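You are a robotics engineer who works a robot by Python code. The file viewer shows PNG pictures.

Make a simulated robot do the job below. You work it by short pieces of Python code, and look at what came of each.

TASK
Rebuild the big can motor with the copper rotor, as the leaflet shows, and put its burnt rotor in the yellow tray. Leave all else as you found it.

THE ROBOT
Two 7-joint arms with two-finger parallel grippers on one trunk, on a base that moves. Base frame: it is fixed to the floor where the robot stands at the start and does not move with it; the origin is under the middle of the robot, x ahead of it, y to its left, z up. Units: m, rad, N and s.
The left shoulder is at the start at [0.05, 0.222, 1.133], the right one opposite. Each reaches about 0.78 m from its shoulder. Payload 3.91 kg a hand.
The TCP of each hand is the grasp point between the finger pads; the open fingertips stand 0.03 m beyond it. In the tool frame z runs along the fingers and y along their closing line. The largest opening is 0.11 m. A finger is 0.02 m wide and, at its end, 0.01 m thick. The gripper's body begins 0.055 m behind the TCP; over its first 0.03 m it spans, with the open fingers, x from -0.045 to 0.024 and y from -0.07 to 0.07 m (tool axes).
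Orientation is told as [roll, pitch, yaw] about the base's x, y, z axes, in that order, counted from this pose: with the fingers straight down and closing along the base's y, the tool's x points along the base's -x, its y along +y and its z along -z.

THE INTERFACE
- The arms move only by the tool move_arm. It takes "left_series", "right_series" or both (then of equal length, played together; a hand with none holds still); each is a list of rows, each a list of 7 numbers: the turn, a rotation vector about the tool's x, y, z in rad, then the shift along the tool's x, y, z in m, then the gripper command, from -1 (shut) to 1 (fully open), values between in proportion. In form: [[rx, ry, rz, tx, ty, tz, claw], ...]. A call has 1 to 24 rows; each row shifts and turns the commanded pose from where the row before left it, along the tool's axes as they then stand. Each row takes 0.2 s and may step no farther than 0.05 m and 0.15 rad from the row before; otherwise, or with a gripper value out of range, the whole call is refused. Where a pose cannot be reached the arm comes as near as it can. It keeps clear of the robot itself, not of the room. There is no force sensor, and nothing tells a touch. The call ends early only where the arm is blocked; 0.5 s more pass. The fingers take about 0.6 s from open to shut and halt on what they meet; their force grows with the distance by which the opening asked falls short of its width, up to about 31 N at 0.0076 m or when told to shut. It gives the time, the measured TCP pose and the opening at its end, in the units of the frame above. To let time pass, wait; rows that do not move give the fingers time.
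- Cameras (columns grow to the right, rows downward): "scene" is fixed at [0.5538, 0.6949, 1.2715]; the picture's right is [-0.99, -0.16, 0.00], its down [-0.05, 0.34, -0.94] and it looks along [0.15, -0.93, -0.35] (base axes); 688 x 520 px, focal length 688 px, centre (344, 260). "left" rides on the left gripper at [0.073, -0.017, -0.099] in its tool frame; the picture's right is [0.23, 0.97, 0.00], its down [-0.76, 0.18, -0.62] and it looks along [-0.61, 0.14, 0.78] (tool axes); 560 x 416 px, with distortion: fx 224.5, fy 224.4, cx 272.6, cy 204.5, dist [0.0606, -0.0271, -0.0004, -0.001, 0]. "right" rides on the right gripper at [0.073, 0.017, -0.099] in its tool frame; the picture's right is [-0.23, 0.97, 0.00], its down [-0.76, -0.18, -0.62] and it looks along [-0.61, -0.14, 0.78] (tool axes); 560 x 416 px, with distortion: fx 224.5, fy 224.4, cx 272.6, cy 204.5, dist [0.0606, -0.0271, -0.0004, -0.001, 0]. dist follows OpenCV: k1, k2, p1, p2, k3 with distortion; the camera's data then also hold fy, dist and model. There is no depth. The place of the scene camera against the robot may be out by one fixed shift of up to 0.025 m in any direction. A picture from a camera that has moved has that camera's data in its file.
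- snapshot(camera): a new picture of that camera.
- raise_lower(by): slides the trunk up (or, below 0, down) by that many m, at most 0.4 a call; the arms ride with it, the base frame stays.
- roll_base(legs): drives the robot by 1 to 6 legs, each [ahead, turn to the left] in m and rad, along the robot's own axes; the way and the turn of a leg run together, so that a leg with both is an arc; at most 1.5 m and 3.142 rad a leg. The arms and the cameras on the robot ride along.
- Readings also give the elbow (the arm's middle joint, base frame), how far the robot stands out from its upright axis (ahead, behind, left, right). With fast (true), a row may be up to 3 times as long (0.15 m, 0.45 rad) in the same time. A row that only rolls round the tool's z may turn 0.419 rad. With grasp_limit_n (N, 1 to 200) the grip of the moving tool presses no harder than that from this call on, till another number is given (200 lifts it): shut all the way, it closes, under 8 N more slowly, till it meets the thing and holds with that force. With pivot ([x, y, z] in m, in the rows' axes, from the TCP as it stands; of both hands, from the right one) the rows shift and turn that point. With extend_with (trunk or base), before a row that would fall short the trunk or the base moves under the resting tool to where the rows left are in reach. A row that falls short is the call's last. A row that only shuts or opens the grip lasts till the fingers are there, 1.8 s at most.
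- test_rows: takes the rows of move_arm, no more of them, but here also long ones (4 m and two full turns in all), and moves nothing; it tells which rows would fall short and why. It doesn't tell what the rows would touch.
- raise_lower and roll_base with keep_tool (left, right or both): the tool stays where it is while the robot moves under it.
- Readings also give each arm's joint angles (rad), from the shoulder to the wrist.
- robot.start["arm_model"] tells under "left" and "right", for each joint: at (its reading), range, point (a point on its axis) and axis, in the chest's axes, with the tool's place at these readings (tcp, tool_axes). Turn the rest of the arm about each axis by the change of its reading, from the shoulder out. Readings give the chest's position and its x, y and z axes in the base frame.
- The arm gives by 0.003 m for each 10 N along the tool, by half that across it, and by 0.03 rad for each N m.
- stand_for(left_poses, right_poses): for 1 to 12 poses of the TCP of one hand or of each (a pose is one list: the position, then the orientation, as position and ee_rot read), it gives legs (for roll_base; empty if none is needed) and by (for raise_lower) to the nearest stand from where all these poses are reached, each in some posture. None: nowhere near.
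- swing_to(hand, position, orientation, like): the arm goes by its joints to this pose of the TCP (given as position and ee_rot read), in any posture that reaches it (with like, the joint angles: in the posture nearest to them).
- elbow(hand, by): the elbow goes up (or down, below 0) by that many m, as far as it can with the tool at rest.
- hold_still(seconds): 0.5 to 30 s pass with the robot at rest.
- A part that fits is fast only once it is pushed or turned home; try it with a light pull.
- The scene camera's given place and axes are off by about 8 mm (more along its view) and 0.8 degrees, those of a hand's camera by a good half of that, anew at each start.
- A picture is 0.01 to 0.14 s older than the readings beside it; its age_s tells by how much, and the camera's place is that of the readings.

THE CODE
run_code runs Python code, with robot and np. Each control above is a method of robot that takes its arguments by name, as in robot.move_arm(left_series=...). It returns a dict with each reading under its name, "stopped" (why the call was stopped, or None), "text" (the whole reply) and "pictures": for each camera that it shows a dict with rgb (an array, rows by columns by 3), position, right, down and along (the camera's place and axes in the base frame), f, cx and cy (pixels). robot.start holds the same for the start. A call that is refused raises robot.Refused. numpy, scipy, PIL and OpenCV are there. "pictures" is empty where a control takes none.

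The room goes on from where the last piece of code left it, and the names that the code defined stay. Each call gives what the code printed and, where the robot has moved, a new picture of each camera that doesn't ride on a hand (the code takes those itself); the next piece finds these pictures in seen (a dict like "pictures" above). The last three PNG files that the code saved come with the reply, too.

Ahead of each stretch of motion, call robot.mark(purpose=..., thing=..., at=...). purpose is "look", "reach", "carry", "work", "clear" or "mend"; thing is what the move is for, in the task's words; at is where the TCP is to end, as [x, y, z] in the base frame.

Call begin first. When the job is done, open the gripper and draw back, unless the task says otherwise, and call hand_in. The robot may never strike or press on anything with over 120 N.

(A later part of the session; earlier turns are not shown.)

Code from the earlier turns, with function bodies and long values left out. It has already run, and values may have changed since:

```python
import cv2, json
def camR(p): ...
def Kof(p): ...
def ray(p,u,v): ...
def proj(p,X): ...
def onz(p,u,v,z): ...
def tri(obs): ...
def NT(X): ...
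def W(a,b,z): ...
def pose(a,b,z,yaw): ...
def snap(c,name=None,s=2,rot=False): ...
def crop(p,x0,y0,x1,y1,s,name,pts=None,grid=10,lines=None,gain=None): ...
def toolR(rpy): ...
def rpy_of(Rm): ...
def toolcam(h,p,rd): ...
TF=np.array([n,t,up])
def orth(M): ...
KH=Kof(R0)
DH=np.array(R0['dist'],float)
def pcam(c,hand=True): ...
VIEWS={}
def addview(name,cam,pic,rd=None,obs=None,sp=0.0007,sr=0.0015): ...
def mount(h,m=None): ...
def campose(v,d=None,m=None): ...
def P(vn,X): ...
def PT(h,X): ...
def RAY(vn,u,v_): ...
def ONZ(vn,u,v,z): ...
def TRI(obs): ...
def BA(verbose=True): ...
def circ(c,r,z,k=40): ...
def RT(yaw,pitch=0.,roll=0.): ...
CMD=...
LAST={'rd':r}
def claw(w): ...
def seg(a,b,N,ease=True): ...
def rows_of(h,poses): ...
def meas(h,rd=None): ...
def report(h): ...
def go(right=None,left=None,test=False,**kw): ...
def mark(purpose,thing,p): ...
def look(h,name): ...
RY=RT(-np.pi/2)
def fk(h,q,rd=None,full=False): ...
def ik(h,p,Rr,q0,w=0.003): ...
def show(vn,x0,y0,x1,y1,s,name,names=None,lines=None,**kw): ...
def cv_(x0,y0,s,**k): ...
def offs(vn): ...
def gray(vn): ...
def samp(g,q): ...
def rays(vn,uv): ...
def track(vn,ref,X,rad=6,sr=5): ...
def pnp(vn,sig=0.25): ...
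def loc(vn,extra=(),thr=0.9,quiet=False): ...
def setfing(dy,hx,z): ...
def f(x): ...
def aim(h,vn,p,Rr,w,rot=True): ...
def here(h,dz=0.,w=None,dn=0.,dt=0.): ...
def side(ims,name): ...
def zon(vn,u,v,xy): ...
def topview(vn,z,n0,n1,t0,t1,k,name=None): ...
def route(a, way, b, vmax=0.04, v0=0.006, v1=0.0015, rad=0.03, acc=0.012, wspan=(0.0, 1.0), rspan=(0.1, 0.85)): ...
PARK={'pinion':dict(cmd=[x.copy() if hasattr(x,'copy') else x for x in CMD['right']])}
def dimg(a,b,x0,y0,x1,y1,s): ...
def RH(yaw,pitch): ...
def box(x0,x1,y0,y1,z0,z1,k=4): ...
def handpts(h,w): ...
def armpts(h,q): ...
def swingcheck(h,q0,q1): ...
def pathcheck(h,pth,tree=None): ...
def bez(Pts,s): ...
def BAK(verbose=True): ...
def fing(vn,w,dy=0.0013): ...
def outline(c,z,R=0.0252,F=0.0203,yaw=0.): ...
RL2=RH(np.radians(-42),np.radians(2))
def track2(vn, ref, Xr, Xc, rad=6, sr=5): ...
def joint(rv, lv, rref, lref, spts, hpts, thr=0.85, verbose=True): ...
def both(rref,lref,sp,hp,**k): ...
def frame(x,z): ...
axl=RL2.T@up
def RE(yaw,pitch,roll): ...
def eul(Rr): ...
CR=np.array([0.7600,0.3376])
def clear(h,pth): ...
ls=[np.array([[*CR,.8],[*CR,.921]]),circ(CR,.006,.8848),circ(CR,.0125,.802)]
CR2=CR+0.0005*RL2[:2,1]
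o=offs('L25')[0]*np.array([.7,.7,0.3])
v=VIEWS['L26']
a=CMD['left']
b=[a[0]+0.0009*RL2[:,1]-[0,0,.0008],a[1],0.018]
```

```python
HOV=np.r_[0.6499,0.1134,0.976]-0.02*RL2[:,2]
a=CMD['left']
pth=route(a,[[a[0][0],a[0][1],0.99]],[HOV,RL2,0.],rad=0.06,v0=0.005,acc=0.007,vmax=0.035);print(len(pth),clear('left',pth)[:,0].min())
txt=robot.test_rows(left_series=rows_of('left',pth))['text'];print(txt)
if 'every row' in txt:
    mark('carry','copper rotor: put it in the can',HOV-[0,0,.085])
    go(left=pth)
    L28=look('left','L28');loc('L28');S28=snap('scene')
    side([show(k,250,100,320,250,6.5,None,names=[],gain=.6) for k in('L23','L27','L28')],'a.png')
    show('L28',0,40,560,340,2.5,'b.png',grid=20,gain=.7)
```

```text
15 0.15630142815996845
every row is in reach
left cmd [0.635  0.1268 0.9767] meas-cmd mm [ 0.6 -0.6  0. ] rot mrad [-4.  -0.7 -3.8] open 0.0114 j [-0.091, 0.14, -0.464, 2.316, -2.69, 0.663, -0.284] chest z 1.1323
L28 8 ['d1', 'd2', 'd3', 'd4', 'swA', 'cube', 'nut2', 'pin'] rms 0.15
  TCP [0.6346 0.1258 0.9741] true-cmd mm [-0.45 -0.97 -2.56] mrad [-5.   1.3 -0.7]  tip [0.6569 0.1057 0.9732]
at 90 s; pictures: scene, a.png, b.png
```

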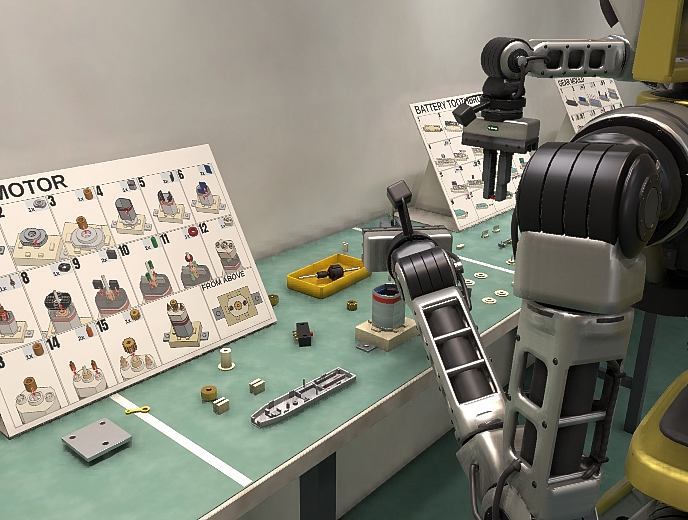

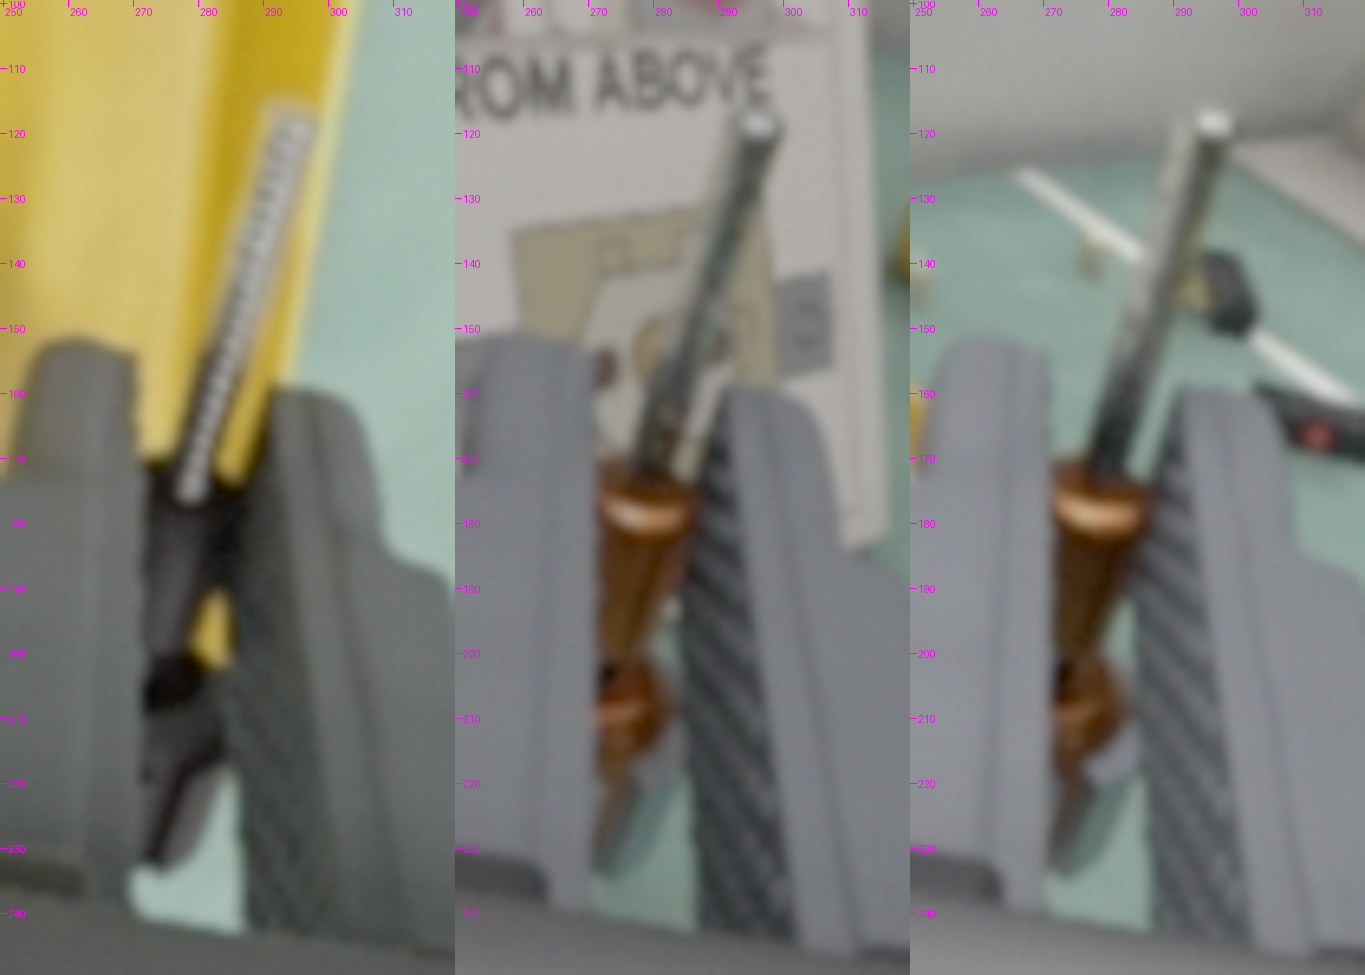

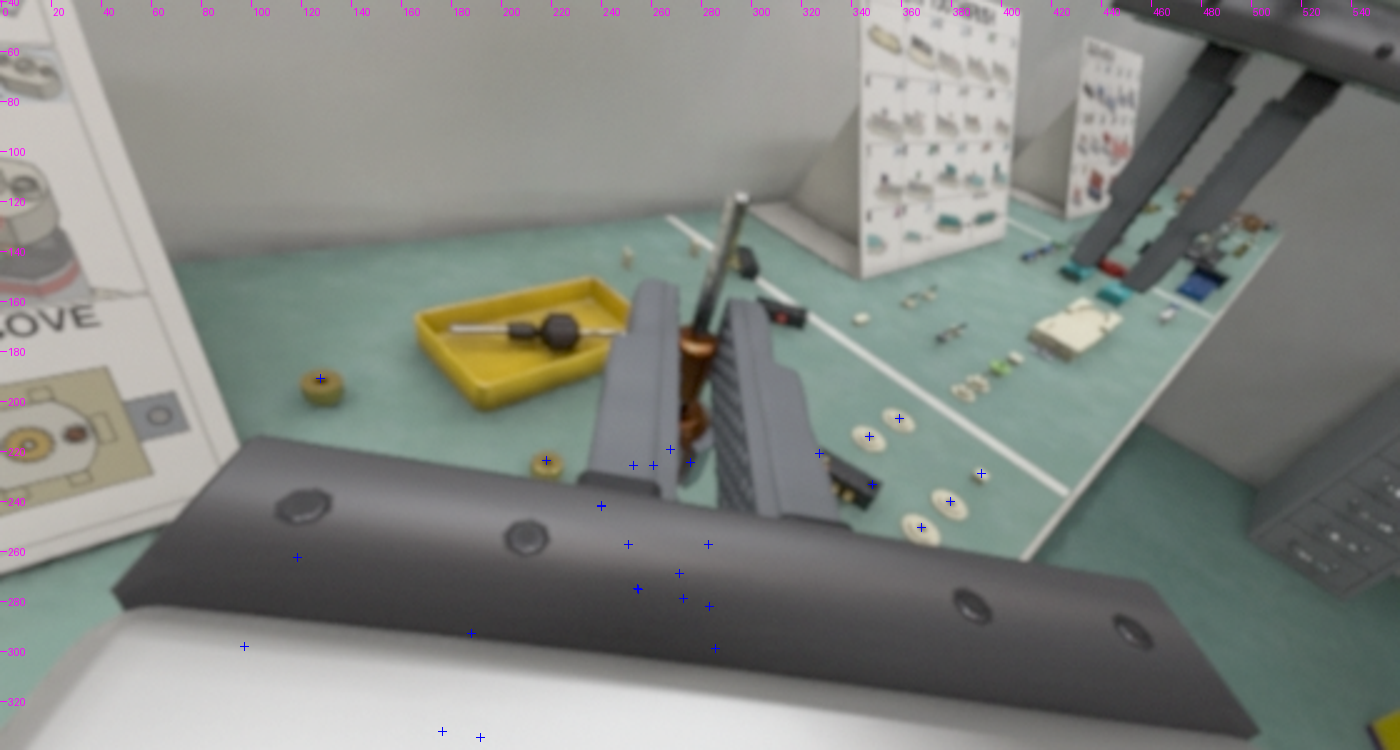

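```python
def toolray(h,u,v):
    mp,mR=mount(h);q=cv2.undistortPointsIter(np.array([[[u,v]]],float),KH,DH,None,None,(3,100,1e-9))[0,0];return mp,mR@np.array([q[0],q[1],1])
def onaxplane(u,v,z0=0.02):
    o,d=toolray('left',u,v);nn=RL2.T@np.array([np.cos(np.radians(-42)),np.sin(np.radians(-42)),0]);return o+d*((np.array([0,0,z0])-o)@nn)/(d@nn)
for nm,uv in dict(L20top=(296.3,118.6),L20c=(278.3,175.5),L21top=(294.2,117.8),newtop=(296.2,118.3),newc=(278.3,175.8)).items(): print(nm,onaxplane(*uv))
v=VIEWS['L28'];g=v['p']+0.02*v['R'][:,2];axw=v['R']@axl;print(g,axw)
ls=[np.array([g+0.038*axw,g-0.081*axw]),outline([.6499,.1134],.878),np.array([[.6499,.1134,.83],[.6499,.1134,.878]])]
addview('S28','scene',S28);VIEWS['S28']['d']=VIEWS['S']['d']
side([show('S28',365,235,415,335,9,None,names=[]),show('S28',365,235,415,335,9,None,names=[],lines=ls),crop(snap('right'),240,140,310,210,6,None)],'a.png')
```

```text
L20top [0.0372 0.0006 0.0187]
L20c [0.0011 0.0003 0.02  ]
L21top [ 0.0374 -0.0005  0.0187]
newtop [0.0374 0.0005 0.0187]
newc [0.0008 0.0004 0.02  ]
[0.6494 0.1124 0.9735] [0.0013 0.005  1.    ]
at 90 s; pictures: a.png
```

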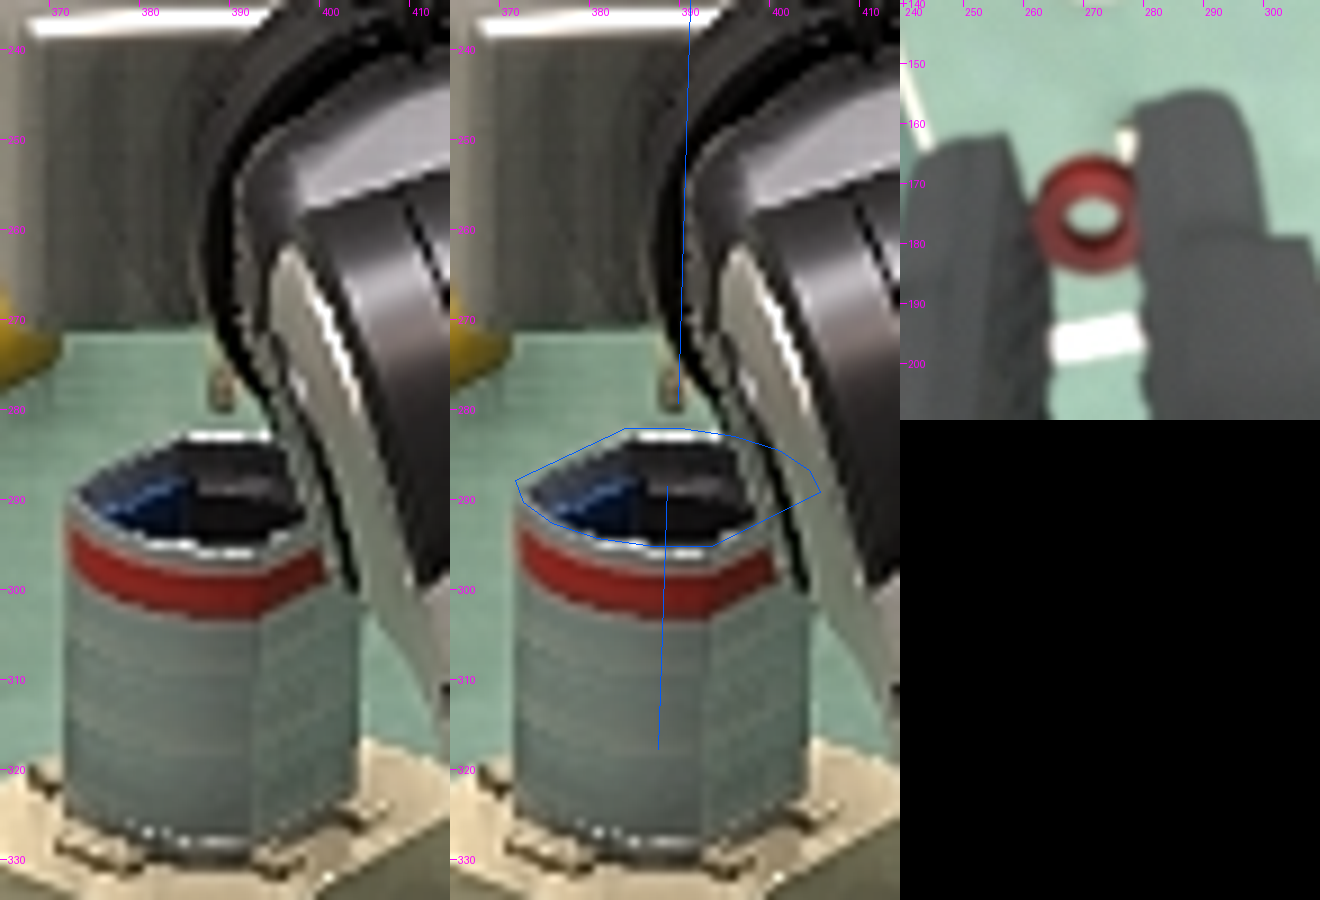

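```python
go(left=route(CMD['left'],[],here('left',dz=-0.049,dn=0.00015,dt=0.0005),v0=0.008,acc=0.005,vmax=0.016))
L29=look('left','L29');loc('L29');S29=snap('scene')
v=VIEWS['L29'];g=v['p']+v['R']@np.array([0,0.0004,0.02]);axw=v['R']@axl;print('grip',g,'axis',axw,'end',g-0.082*axw,TF@np.array(LAST['rd']['left_elbow']))
ls=[outline([.6499,.1134],.878)]
side([show('L29',215,100,335,260,6,None,names=[],gain=.6,lines=ls),crop(S29,355,225,425,335,8,None)],'a.png')
```

```text
left cmd [0.6352 0.1273 0.9277] meas-cmd mm [ 1.1  0.4 -0.8] rot mrad [-4.6 -0.3 -1.8] open 0.0114 j [-0.157, 0.19, -0.471, 2.201, -2.569, 0.48, -0.428] chest z 1.1323
L29 8 ['d1', 'd2', 'd3', 'd4', 'swA', 'cube', 'nut2', 'pin'] rms 0.08
  TCP [0.6351 0.1277 0.9263] true-cmd mm [-0.14  0.44 -1.37] mrad [-4.9  0.6 -1.1]  tip [0.6573 0.1076 0.9254]
grip [0.6496 0.114  0.9257] axis [0.0006 0.0049 1.    ] end [0.6496 0.1136 0.8437] [0.2562 0.3892 0.8369]
at 91 s; pictures: scene, a.png
```

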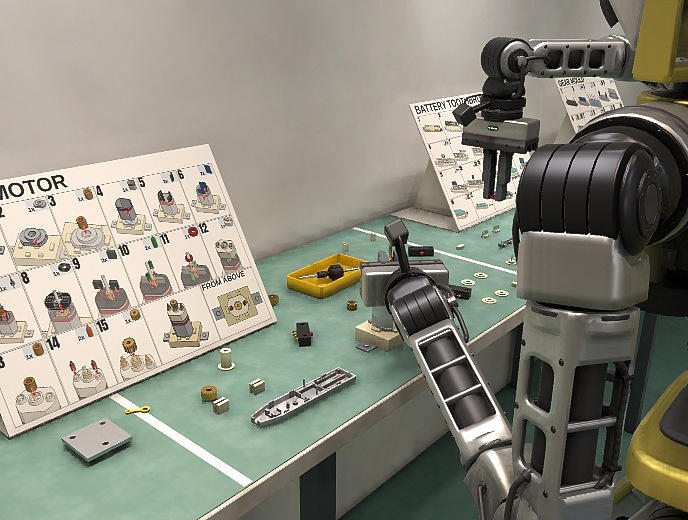

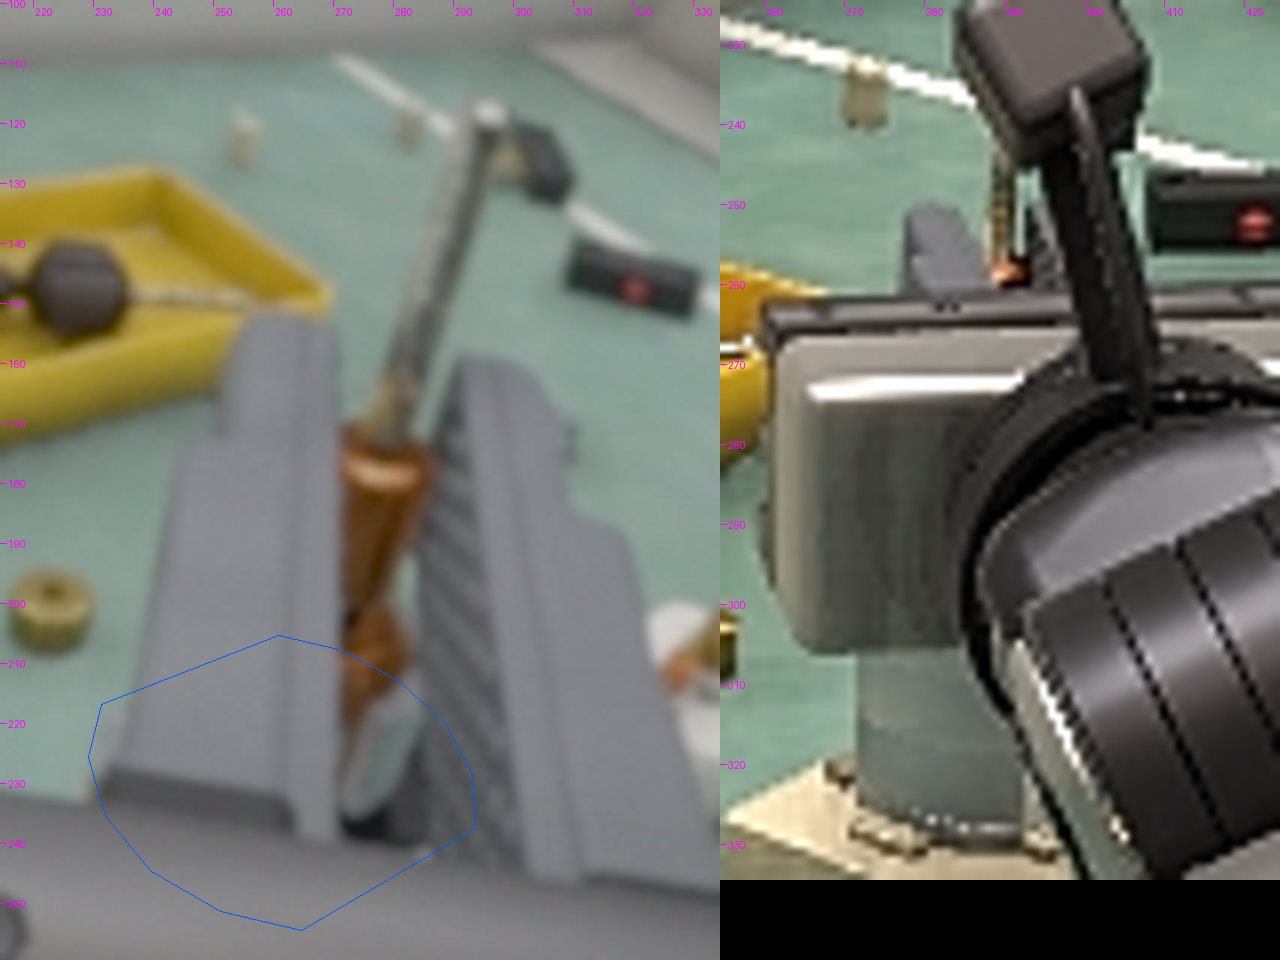

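```python
go(left=seg(CMD['left'],here('left',dz=-0.015),5))
L30=look('left','L30');loc('L30')
v=VIEWS['L30'];g=v['p']+v['R']@np.array([0,0.0004,0.02]);axw=v['R']@axl;print('grip',g,'axis',axw,'end',g-0.082*axw)
side([show(k,215,100,335,260,6,None,names=[],gain=.6,lines=ls) for k in('L29','L30')],'a.png')
```

```text
left cmd [0.6352 0.1273 0.9127] meas-cmd mm [ 0.6 -0.9 -0.5] rot mrad [-4.9 -1.3 -0.8] open 0.0114 j [-0.162, 0.211, -0.49, 2.159, -2.545, 0.417, -0.45] chest z 1.1323
L30 8 ['d1', 'd2', 'd3', 'd4', 'swA', 'cube', 'nut2', 'pin'] rms 0.07
  TCP [0.6349 0.1262 0.9114] true-cmd mm [-0.33 -1.05 -1.32] mrad [-4.4 -0.1 -0.9]  tip [0.6571 0.1061 0.9104]
grip [0.6494 0.1125 0.9107] axis [-0.0001  0.0044  1.    ] end [0.6494 0.1122 0.8287]
at 93 s; pictures: scene, a.png
```

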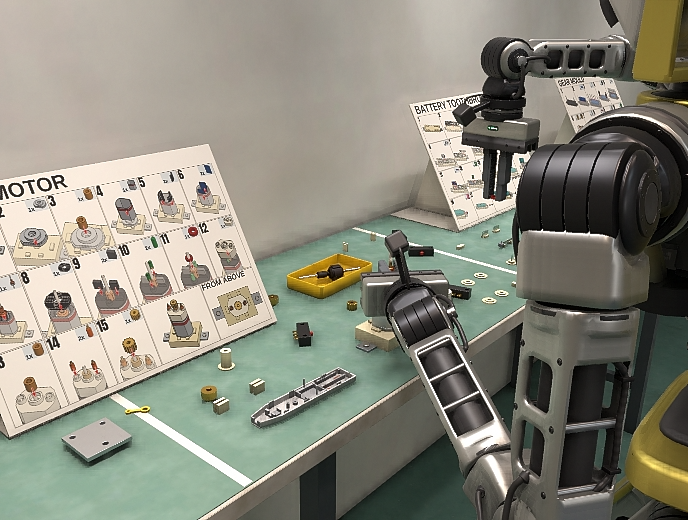

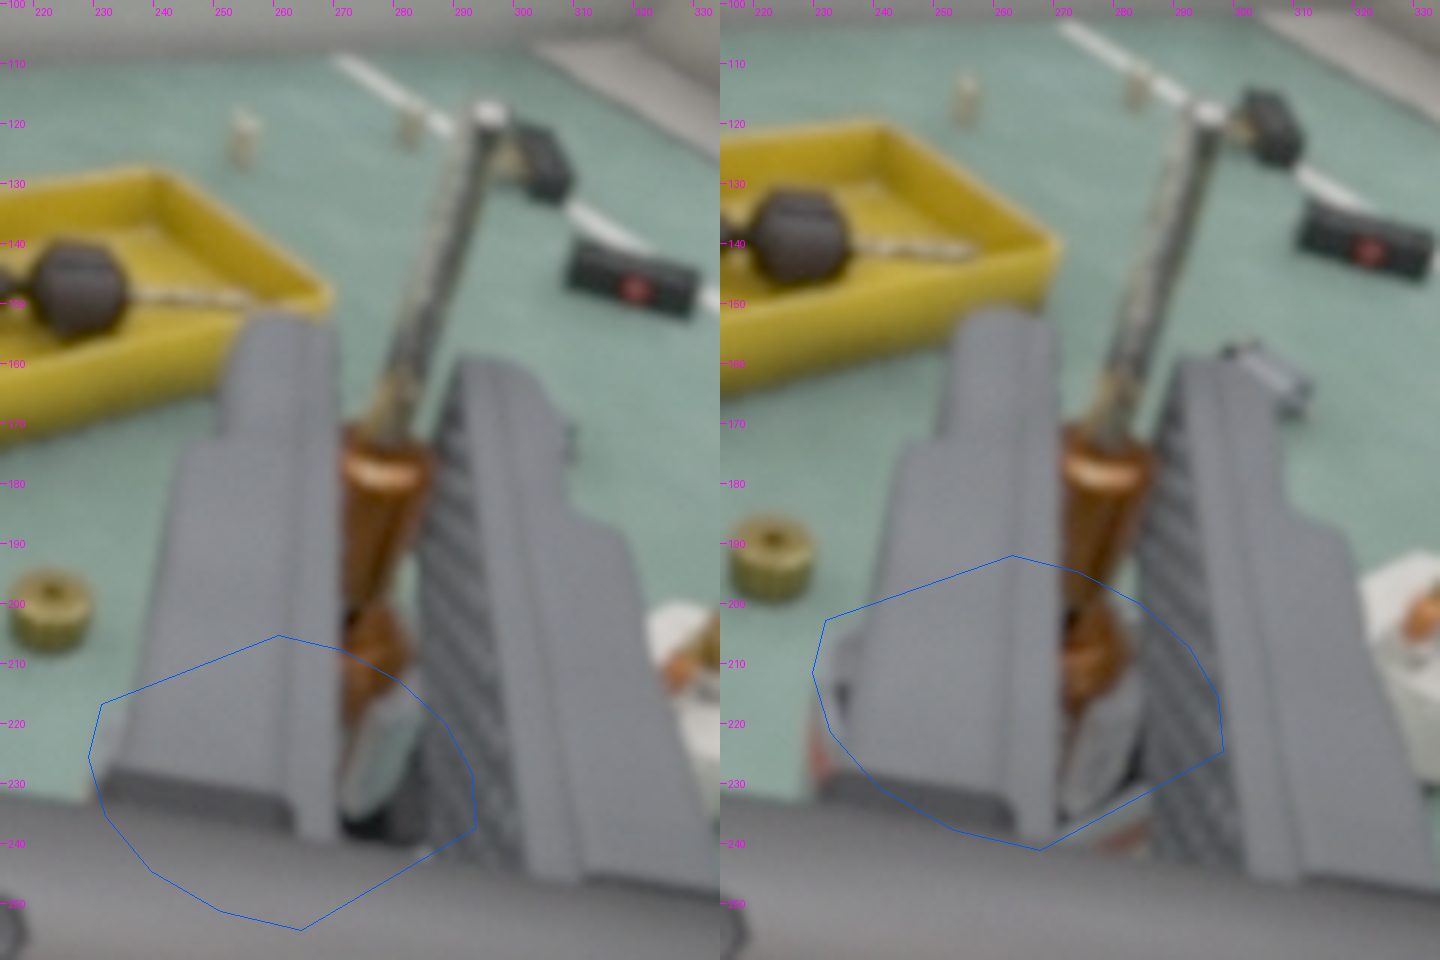

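```python
b=here('left',dz=-0.017,dn=0.0004,dt=0.0008)
go(left=seg(CMD['left'],b,5,ease=False)+seg(b,[b[0]-[0,0,.0045],b[1],0.],3))
L31=look('left','L31');loc('L31')
v=VIEWS['L31'];g=v['p']+v['R']@np.array([0,0.0004,0.02]);axw=v['R']@axl;print('grip',g,'axis',axw,'top',v['p']+v['R']@onaxplane(296.2,118.3))
side([show(k,215,100,335,260,6,None,names=['shaft'],gain=.6,lines=ls) for k in('L21','L31')],'a.png')
```

```text
left cmd [0.6356 0.1281 0.8912] meas-cmd mm [1.2 0.2 1.1] rot mrad [-5.2  4.9 -3.7] open 0.0114 j [-0.155, 0.257, -0.517, 2.1, -2.498, 0.333, -0.473] chest z 1.1323
L31 9 ['d1', 'd2', 'd3', 'd4', 'swA', 'swC', 'cube', 'nut2', 'pin'] rms 0.07
  TCP [0.6362 0.1279 0.8914] true-cmd mm [ 0.64 -0.16  0.22] mrad [-5.7  4.1 -3.1]  tip [0.6585 0.1078 0.8904]
grip [0.6508 0.1142 0.8907] axis [0.0041 0.0057 1.    ] top [0.6508 0.1143 0.9281]
at 95 s; pictures: scene, a.png
```

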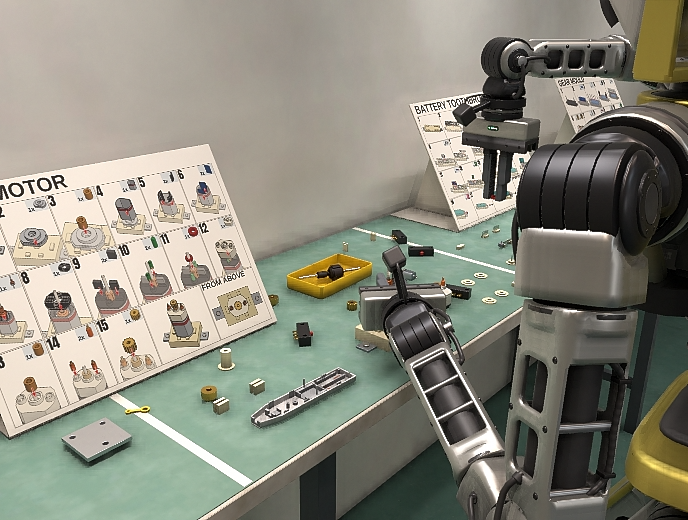

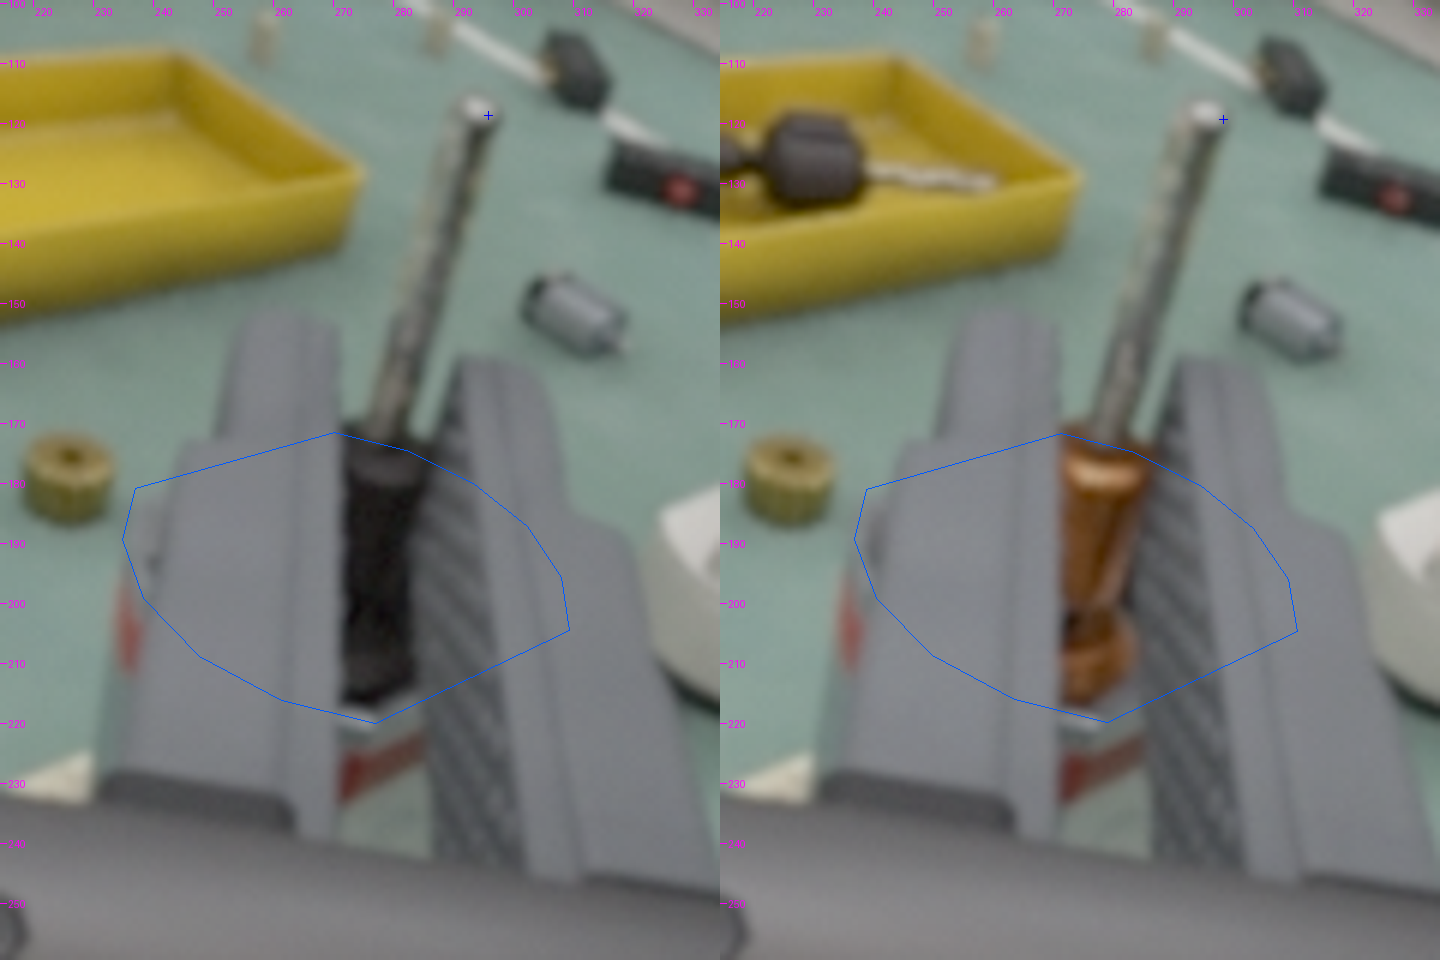

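```python
a=CMD['left'];a0=[a[0]+[-0.0008,-0.0008,0.0009],a[1],0.];a1=[a0[0],a[1],0.064]
OBS=np.r_[0.6500,0.1135,0.868]-0.02*RL2[:,2]
pl=seg(a,a0,2)+[[a0[0],a[1],0.03],a1,a1]+route(a1,[],[OBS,RL2,0.064],v0=0.006,acc=0.003,vmax=0.01,v1=0.003)
a=CMD['right'];WH=np.array([0.6502,0.1134,0.9655])
pr=route(a,[[*WH[:2],1.01]],[WH-np.array([-0.0003,-0.0005,-0.001]),RY,0.],rad=0.035,v0=0.008)
pr=[a]*5+pr;N=max(len(pr),len(pl));pr+=[pr[-1]]*(N-len(pr));pl+=[pl[-1]]*(N-len(pl))
txt=robot.test_rows(left_series=rows_of('left',pl),right_series=rows_of('right',pr))['text'];print(txt,N)
if 'every row' in txt:
    mark('carry','washer: put it on the copper rotor',[0.6502,0.1134,0.923])
    go(pr,pl)
    L32=look('left','L32');loc('L32');R43=look('right','R43');loc('R43')
    side([show('L32',220,20,360,230,5,None,names=['shaft'],gain=.6,lines=ls),show('R43',220,90,320,210,7,None,names=['shaft'],gain=.7,lines=ls)],'a.png')
```

```text
every row is in reach 17
right cmd [0.6505 0.1139 0.9665] meas-cmd mm [-0.8 -1.2 -2. ] rot mrad [-1.  -2.   1.5] open 0.0111 j [1.829, 0.281, -1.801, 1.695, -1.342, 1.388, -0.197] chest z 1.1328
left cmd [0.6351 0.1269 0.8687] meas-cmd mm [ 1.  -2.7  0.9] rot mrad [-5.3  0.2 -0.7] open 0.0644 j [-0.148, 0.288, -0.56, 2.03, -2.464, 0.236, -0.503] chest z 1.1328
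L32 10 ['JNR', 'd1', 'd2', 'd3', 'd4', 'swA', 'swC', 'swD', 'cube', 'nut2'] rms 0.11
  TCP [0.6353 0.1257 0.8692] true-cmd mm [ 0.18 -1.17  0.51] mrad [-4.6 -0.7 -0.8]  tip [0.6576 0.1056 0.8683]
R43 7 ['JNL', 'JFL', 'JFR', 'tLf', 'd3', 'brass', 'pin'] rms 0.13
  TCP [0.6502 0.1133 0.9651] true-cmd mm [-0.28 -0.57 -1.41] mrad [-0.4 -2.2  3.1]  tip [0.6503 0.1133 0.9351]
at 99 s; pictures: scene, a.png
```

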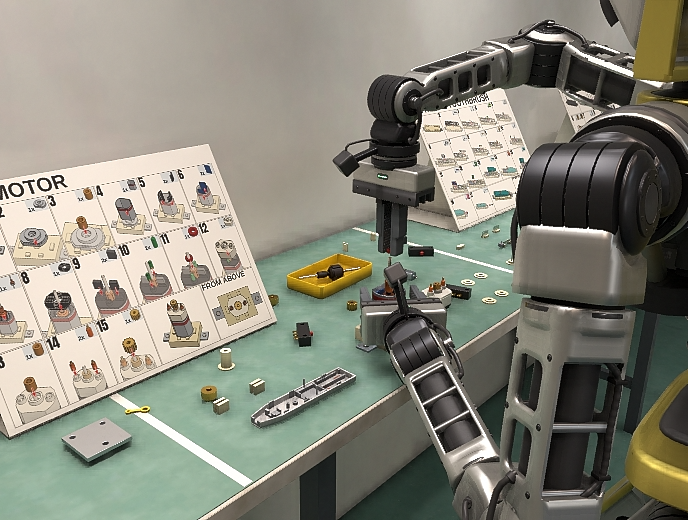

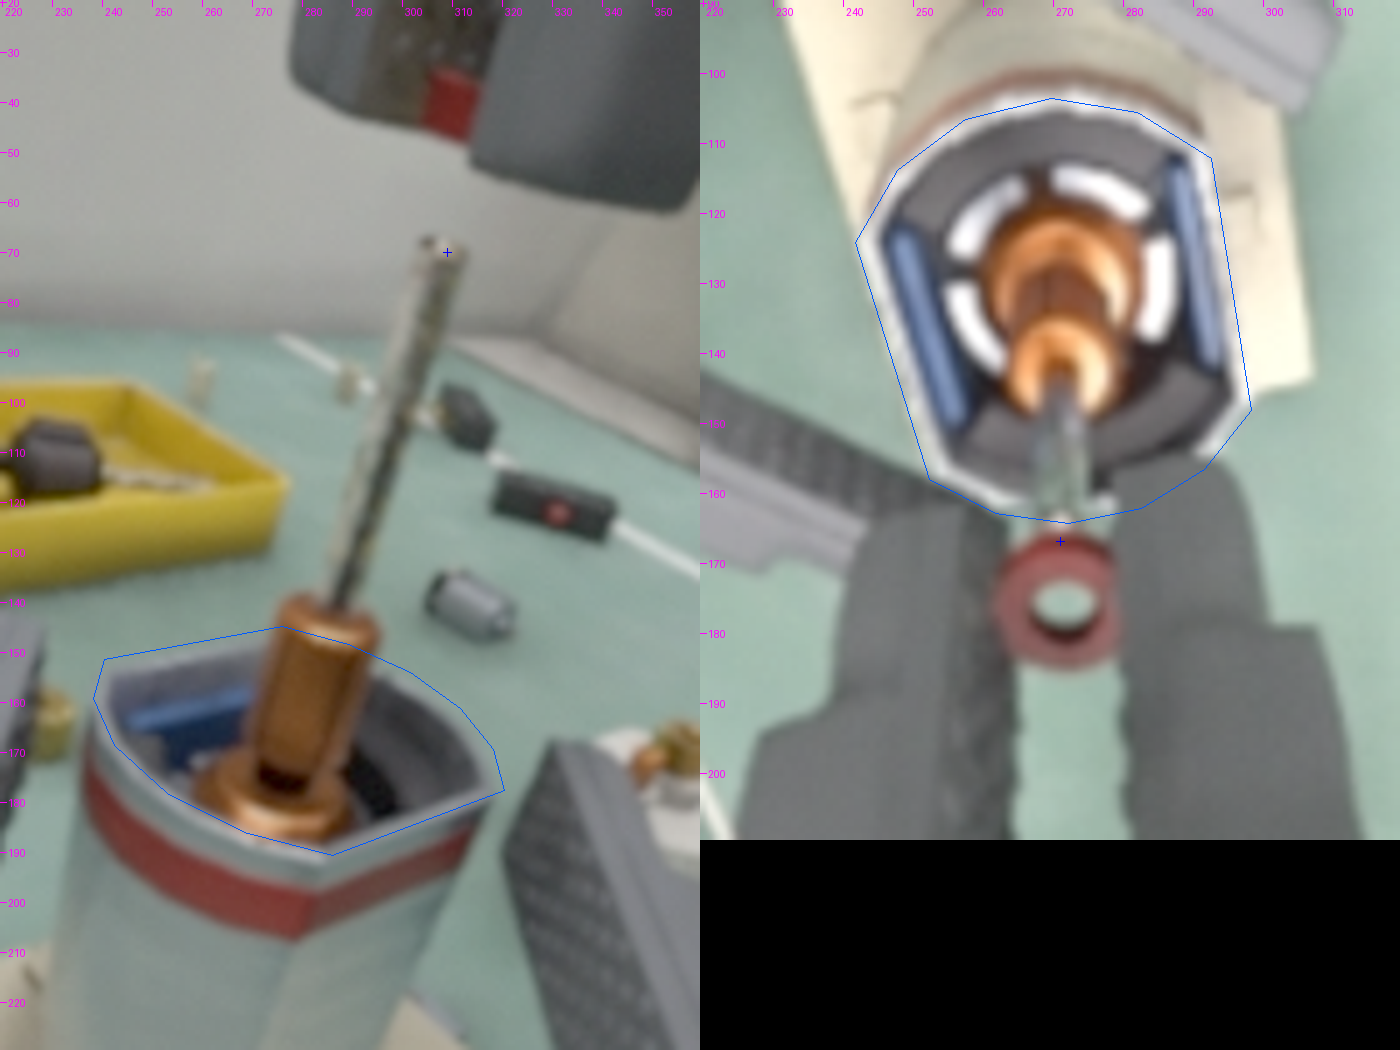

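```python
sh=TRI([('L32',308,69.3),('R43',271.3,166.8)]);print(sh)
o_,d_=toolray('right',271.2,176.4);wl=o_+d_*((0.8972-0.9229)*-1-o_[2])/d_[2];print('washer top centre in tool',wl)
v=VIEWS['R43'];wc=v['p']+v['R']@wl;print(wc)
dd=sh[0][:2]-wc[:2];print(dd)
b=here('right',dz=-0.012,dn=dd[0],dt=dd[1])
go(seg(CMD['right'],b,4))
L33=look('left','L33');loc('L33',quiet=True);R44=look('right','R44');loc('R44')
side([show('L33',250,20,360,200,5,None,names=['shaft'],gain=.6),show('R44',230,120,310,210,8,None,names=['shaft'],gain=.7)],'a.png')
```

```text
(array([0.6502, 0.1137, 0.9281]), [array([ 0.2, -0. ]), array([ 0.1, -0.2])])
washer top centre in tool [ 0.     -0.0003  0.0257]
[0.65   0.1133 0.9394]
[0.0002 0.0004]
right cmd [0.6507 0.1143 0.9545] meas-cmd mm [-0.8  0.1  0.4] rot mrad [-1.  -2.   1.5] open 0.0111 j [1.812, 0.278, -1.815, 1.696, -1.361, 1.372, -0.19] chest z 1.1328
R44 7 ['JNL', 'JFL', 'JFR', 'tLf', 'd3', 'brass', 'pin'] rms 0.15
  TCP [0.6497 0.114  0.9546] true-cmd mm [-1.   -0.34  0.12] mrad [-0.7 -1.7  2.6]  tip [0.6498 0.1139 0.9246]
at 100 s; pictures: scene, a.png
```

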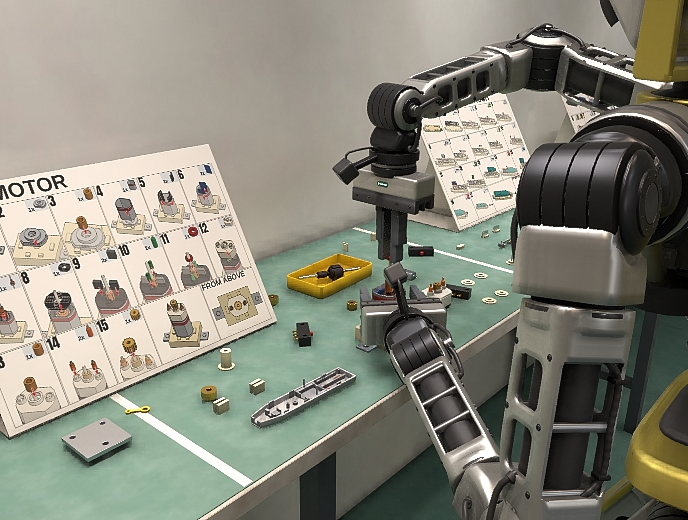

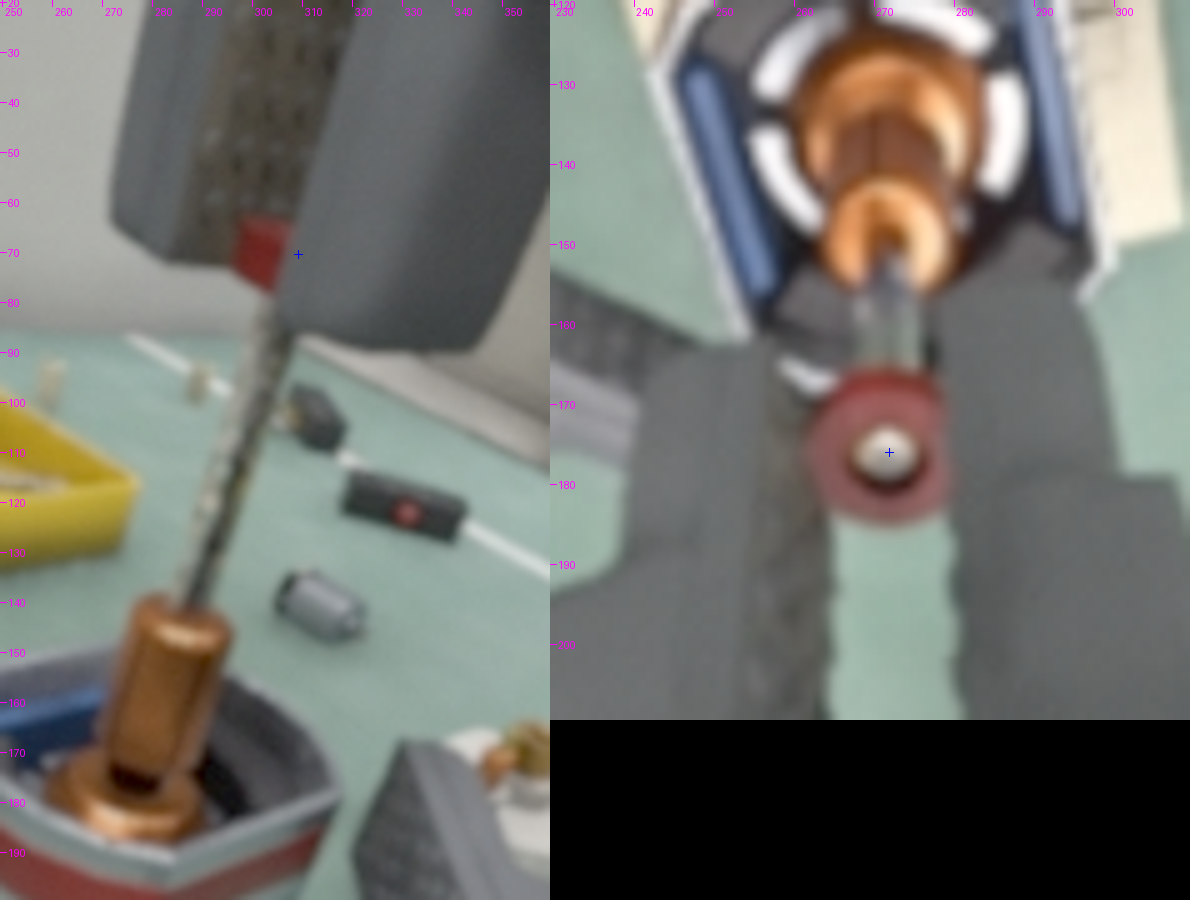

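```python
b=here('right',dz=-0.0275,dn=0.0005,dt=-0.0003)
go(route(CMD['right'],[],b,v0=0.006,acc=0.003,vmax=0.01,v1=0.003))
R45=look('right','R45');loc('R45')
v=VIEWS['R45'];wc=v['p']+v['R']@wl;print('washer',wc)
dd=np.array([0.6502,0.1136])-wc[:2]
dz=0.9229-v['p'][2]
b=here('right',dz=dz+0.0008,dn=dd[0],dt=dd[1])
go(seg(CMD['right'],b,2)+seg(b,[b[0]-[0,0,.0035],b[1],0.],2))
L34=look('left','L34');loc('L34',quiet=True);R46=look('right','R46');loc('R46')
v=VIEWS['R46'];print('washer',v['p']+v['R']@wl)
side([show('L34',245,60,325,195,7,None,names=['shaft'],gain=.6),show('R46',235,135,305,220,9,None,names=['shaft'],gain=.7)],'a.png')
```

```text
right cmd [0.6512 0.114  0.927 ] meas-cmd mm [-1.5  0.4  0.1] rot mrad [-1.  -2.   1.5] open 0.0111 j [1.761, 0.267, -1.848, 1.691, -1.414, 1.326, -0.18] chest z 1.1328
R45 6 ['JNL', 'JFL', 'JFR', 'tLf', 'brass', 'pin'] rms 0.14
  TCP [0.6503 0.1147 0.926 ] true-cmd mm [-0.95  0.7  -1.02] mrad [-1.5 -2.4  2.5]  tip [0.6504 0.1146 0.896 ]
washer [0.65   0.1147 0.9003]
right cmd [0.6514 0.1129 0.9212] meas-cmd mm [-0.8  2.   2.7] rot mrad [ 0.  -4.   1.5] open 0.0111 j [1.754, 0.269, -1.854, 1.691, -1.421, 1.319, -0.18] chest z 1.1329
R46 6 ['JNL', 'JFL', 'JFR', 'tLf', 'brass', 'pin'] rms 0.06
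  TCP [0.6505 0.1144 0.9224] true-cmd mm [-0.91  1.47  1.19] mrad [ 0.9 -2.7  2. ]  tip [0.6506 0.1144 0.8924]
washer [0.6503 0.1144 0.8967]
at 102 s; pictures: scene, a.png
```

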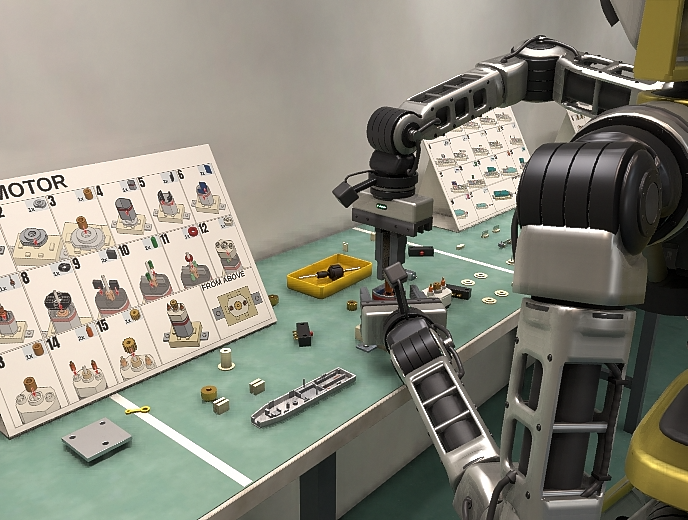

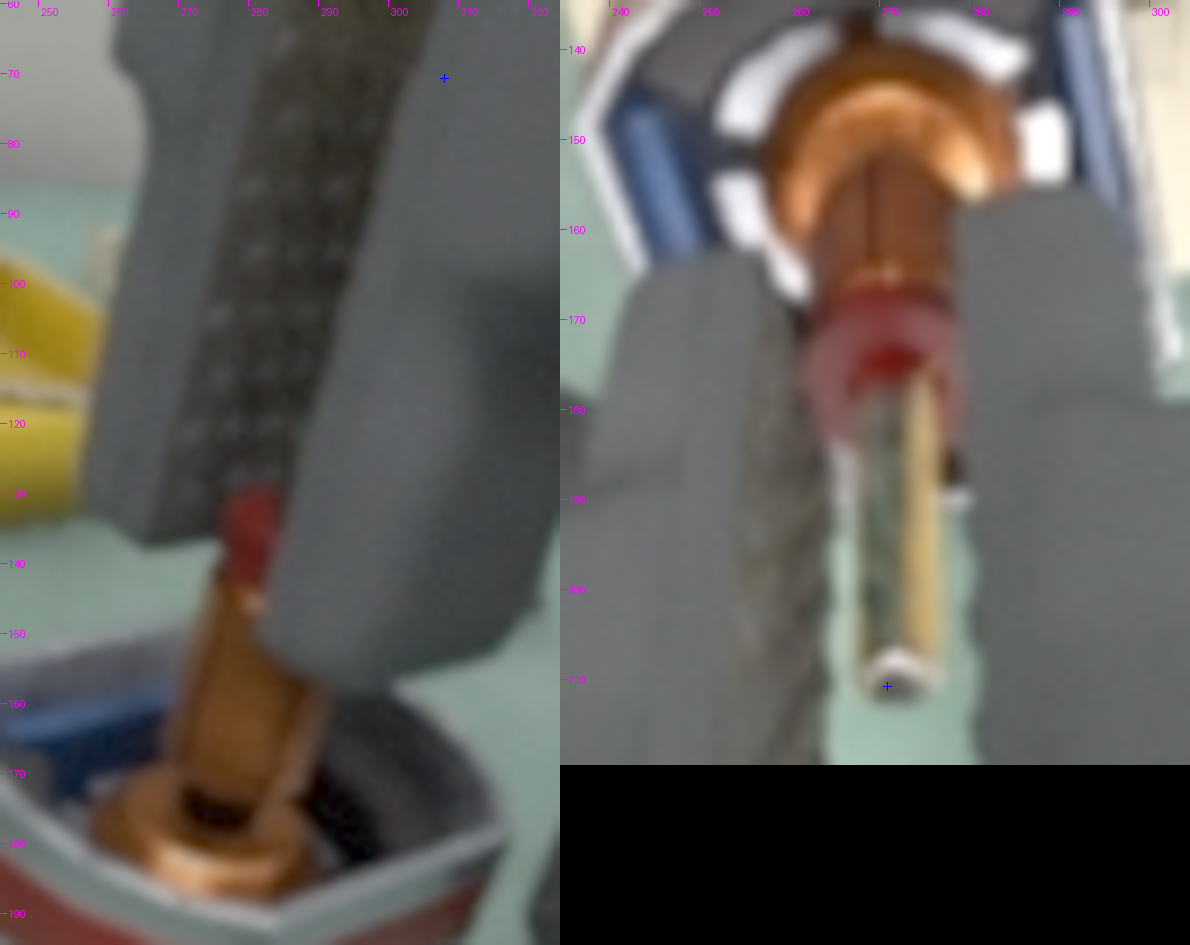

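```python
mark('work','washer: press it home',[0.6502,0.1136,0.9225])
a=CMD['right'];b=here('right',dz=-0.0025);c=here('right',dz=0.0022,dt=-0.0004)
go(seg(a,b,2)+seg(b,c,2))
mark('clear','washer',[0.6502,0.1136,0.97])
go([here('right',w=0.022)])
R47=look('right','R47');loc('R47');L35=look('left','L35');loc('L35',quiet=True)
pb=PARK['bell']['cmd']
mark('reach','end cap with brush plate',pb[0])
a=CMD['right'];b=[pb[0]+[0.0003,0,0.0003],RY,0.056]
pth=route(a,[[a[0][0],a[0][1],0.985],[b[0][0],b[0][1],0.985]],b,rad=[0.018,0.05],wspan=(0.25,0.6),v0=0.008);print(len(pth))
go(pth)
R48=look('right','R48');loc('R48');L36=look('left','L36');loc('L36',quiet=True)
side([show(k,210,110,330,240,5,None,names=[]) for k in('R35','R48')],'a.png')
side([show('L36',240,55,340,195,6,None,names=['shaft'],gain=.6),show('R47',235,135,305,220,9,None,names=['shaft'],gain=.7)],'b.png')
```

```text
right cmd [0.6514 0.1125 0.9234] meas-cmd mm [-1.4 -0.5 -0.4] rot mrad [ 0.  -2.   1.5] open 0.0111 j [1.754, 0.276, -1.854, 1.696, -1.421, 1.319, -0.182] chest z 1.1327
right cmd [0.6514 0.1125 0.9234] meas-cmd mm [-0.1 -0.6 -0.9] rot mrad [ 0.  -2.   1.5] open 0.0222 j [1.752, 0.276, -1.854, 1.698, -1.422, 1.318, -0.18] chest z 1.1327
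R47 5 ['JNL', 'JFL', 'tLf', 'brass', 'pin'] rms 0.16
  TCP [0.6504 0.1123 0.9216] true-cmd mm [-1.02 -0.19 -1.79] mrad [-0.2 -1.9  1. ]  tip [0.6504 0.1123 0.8916]
13
right cmd [ 0.6553 -0.0255  0.8432] meas-cmd mm [-2.  1. -1.] rot mrad [ 1.  -3.   2.5] open 0.0565 j [1.627, 0.668, -1.984, 1.859, -1.641, 1.192, -0.365] chest z 1.1327
R48 4 ['tRn', 'd3', 'swA', 'swB'] rms 0.02
  TCP [ 0.654  -0.0254  0.8411] true-cmd mm [-1.27  0.05 -2.13] mrad [ 2.2 -2.3  3.2]  tip [ 0.6541 -0.0254  0.8111]
at 107 s; pictures: scene, a.png, b.png
```

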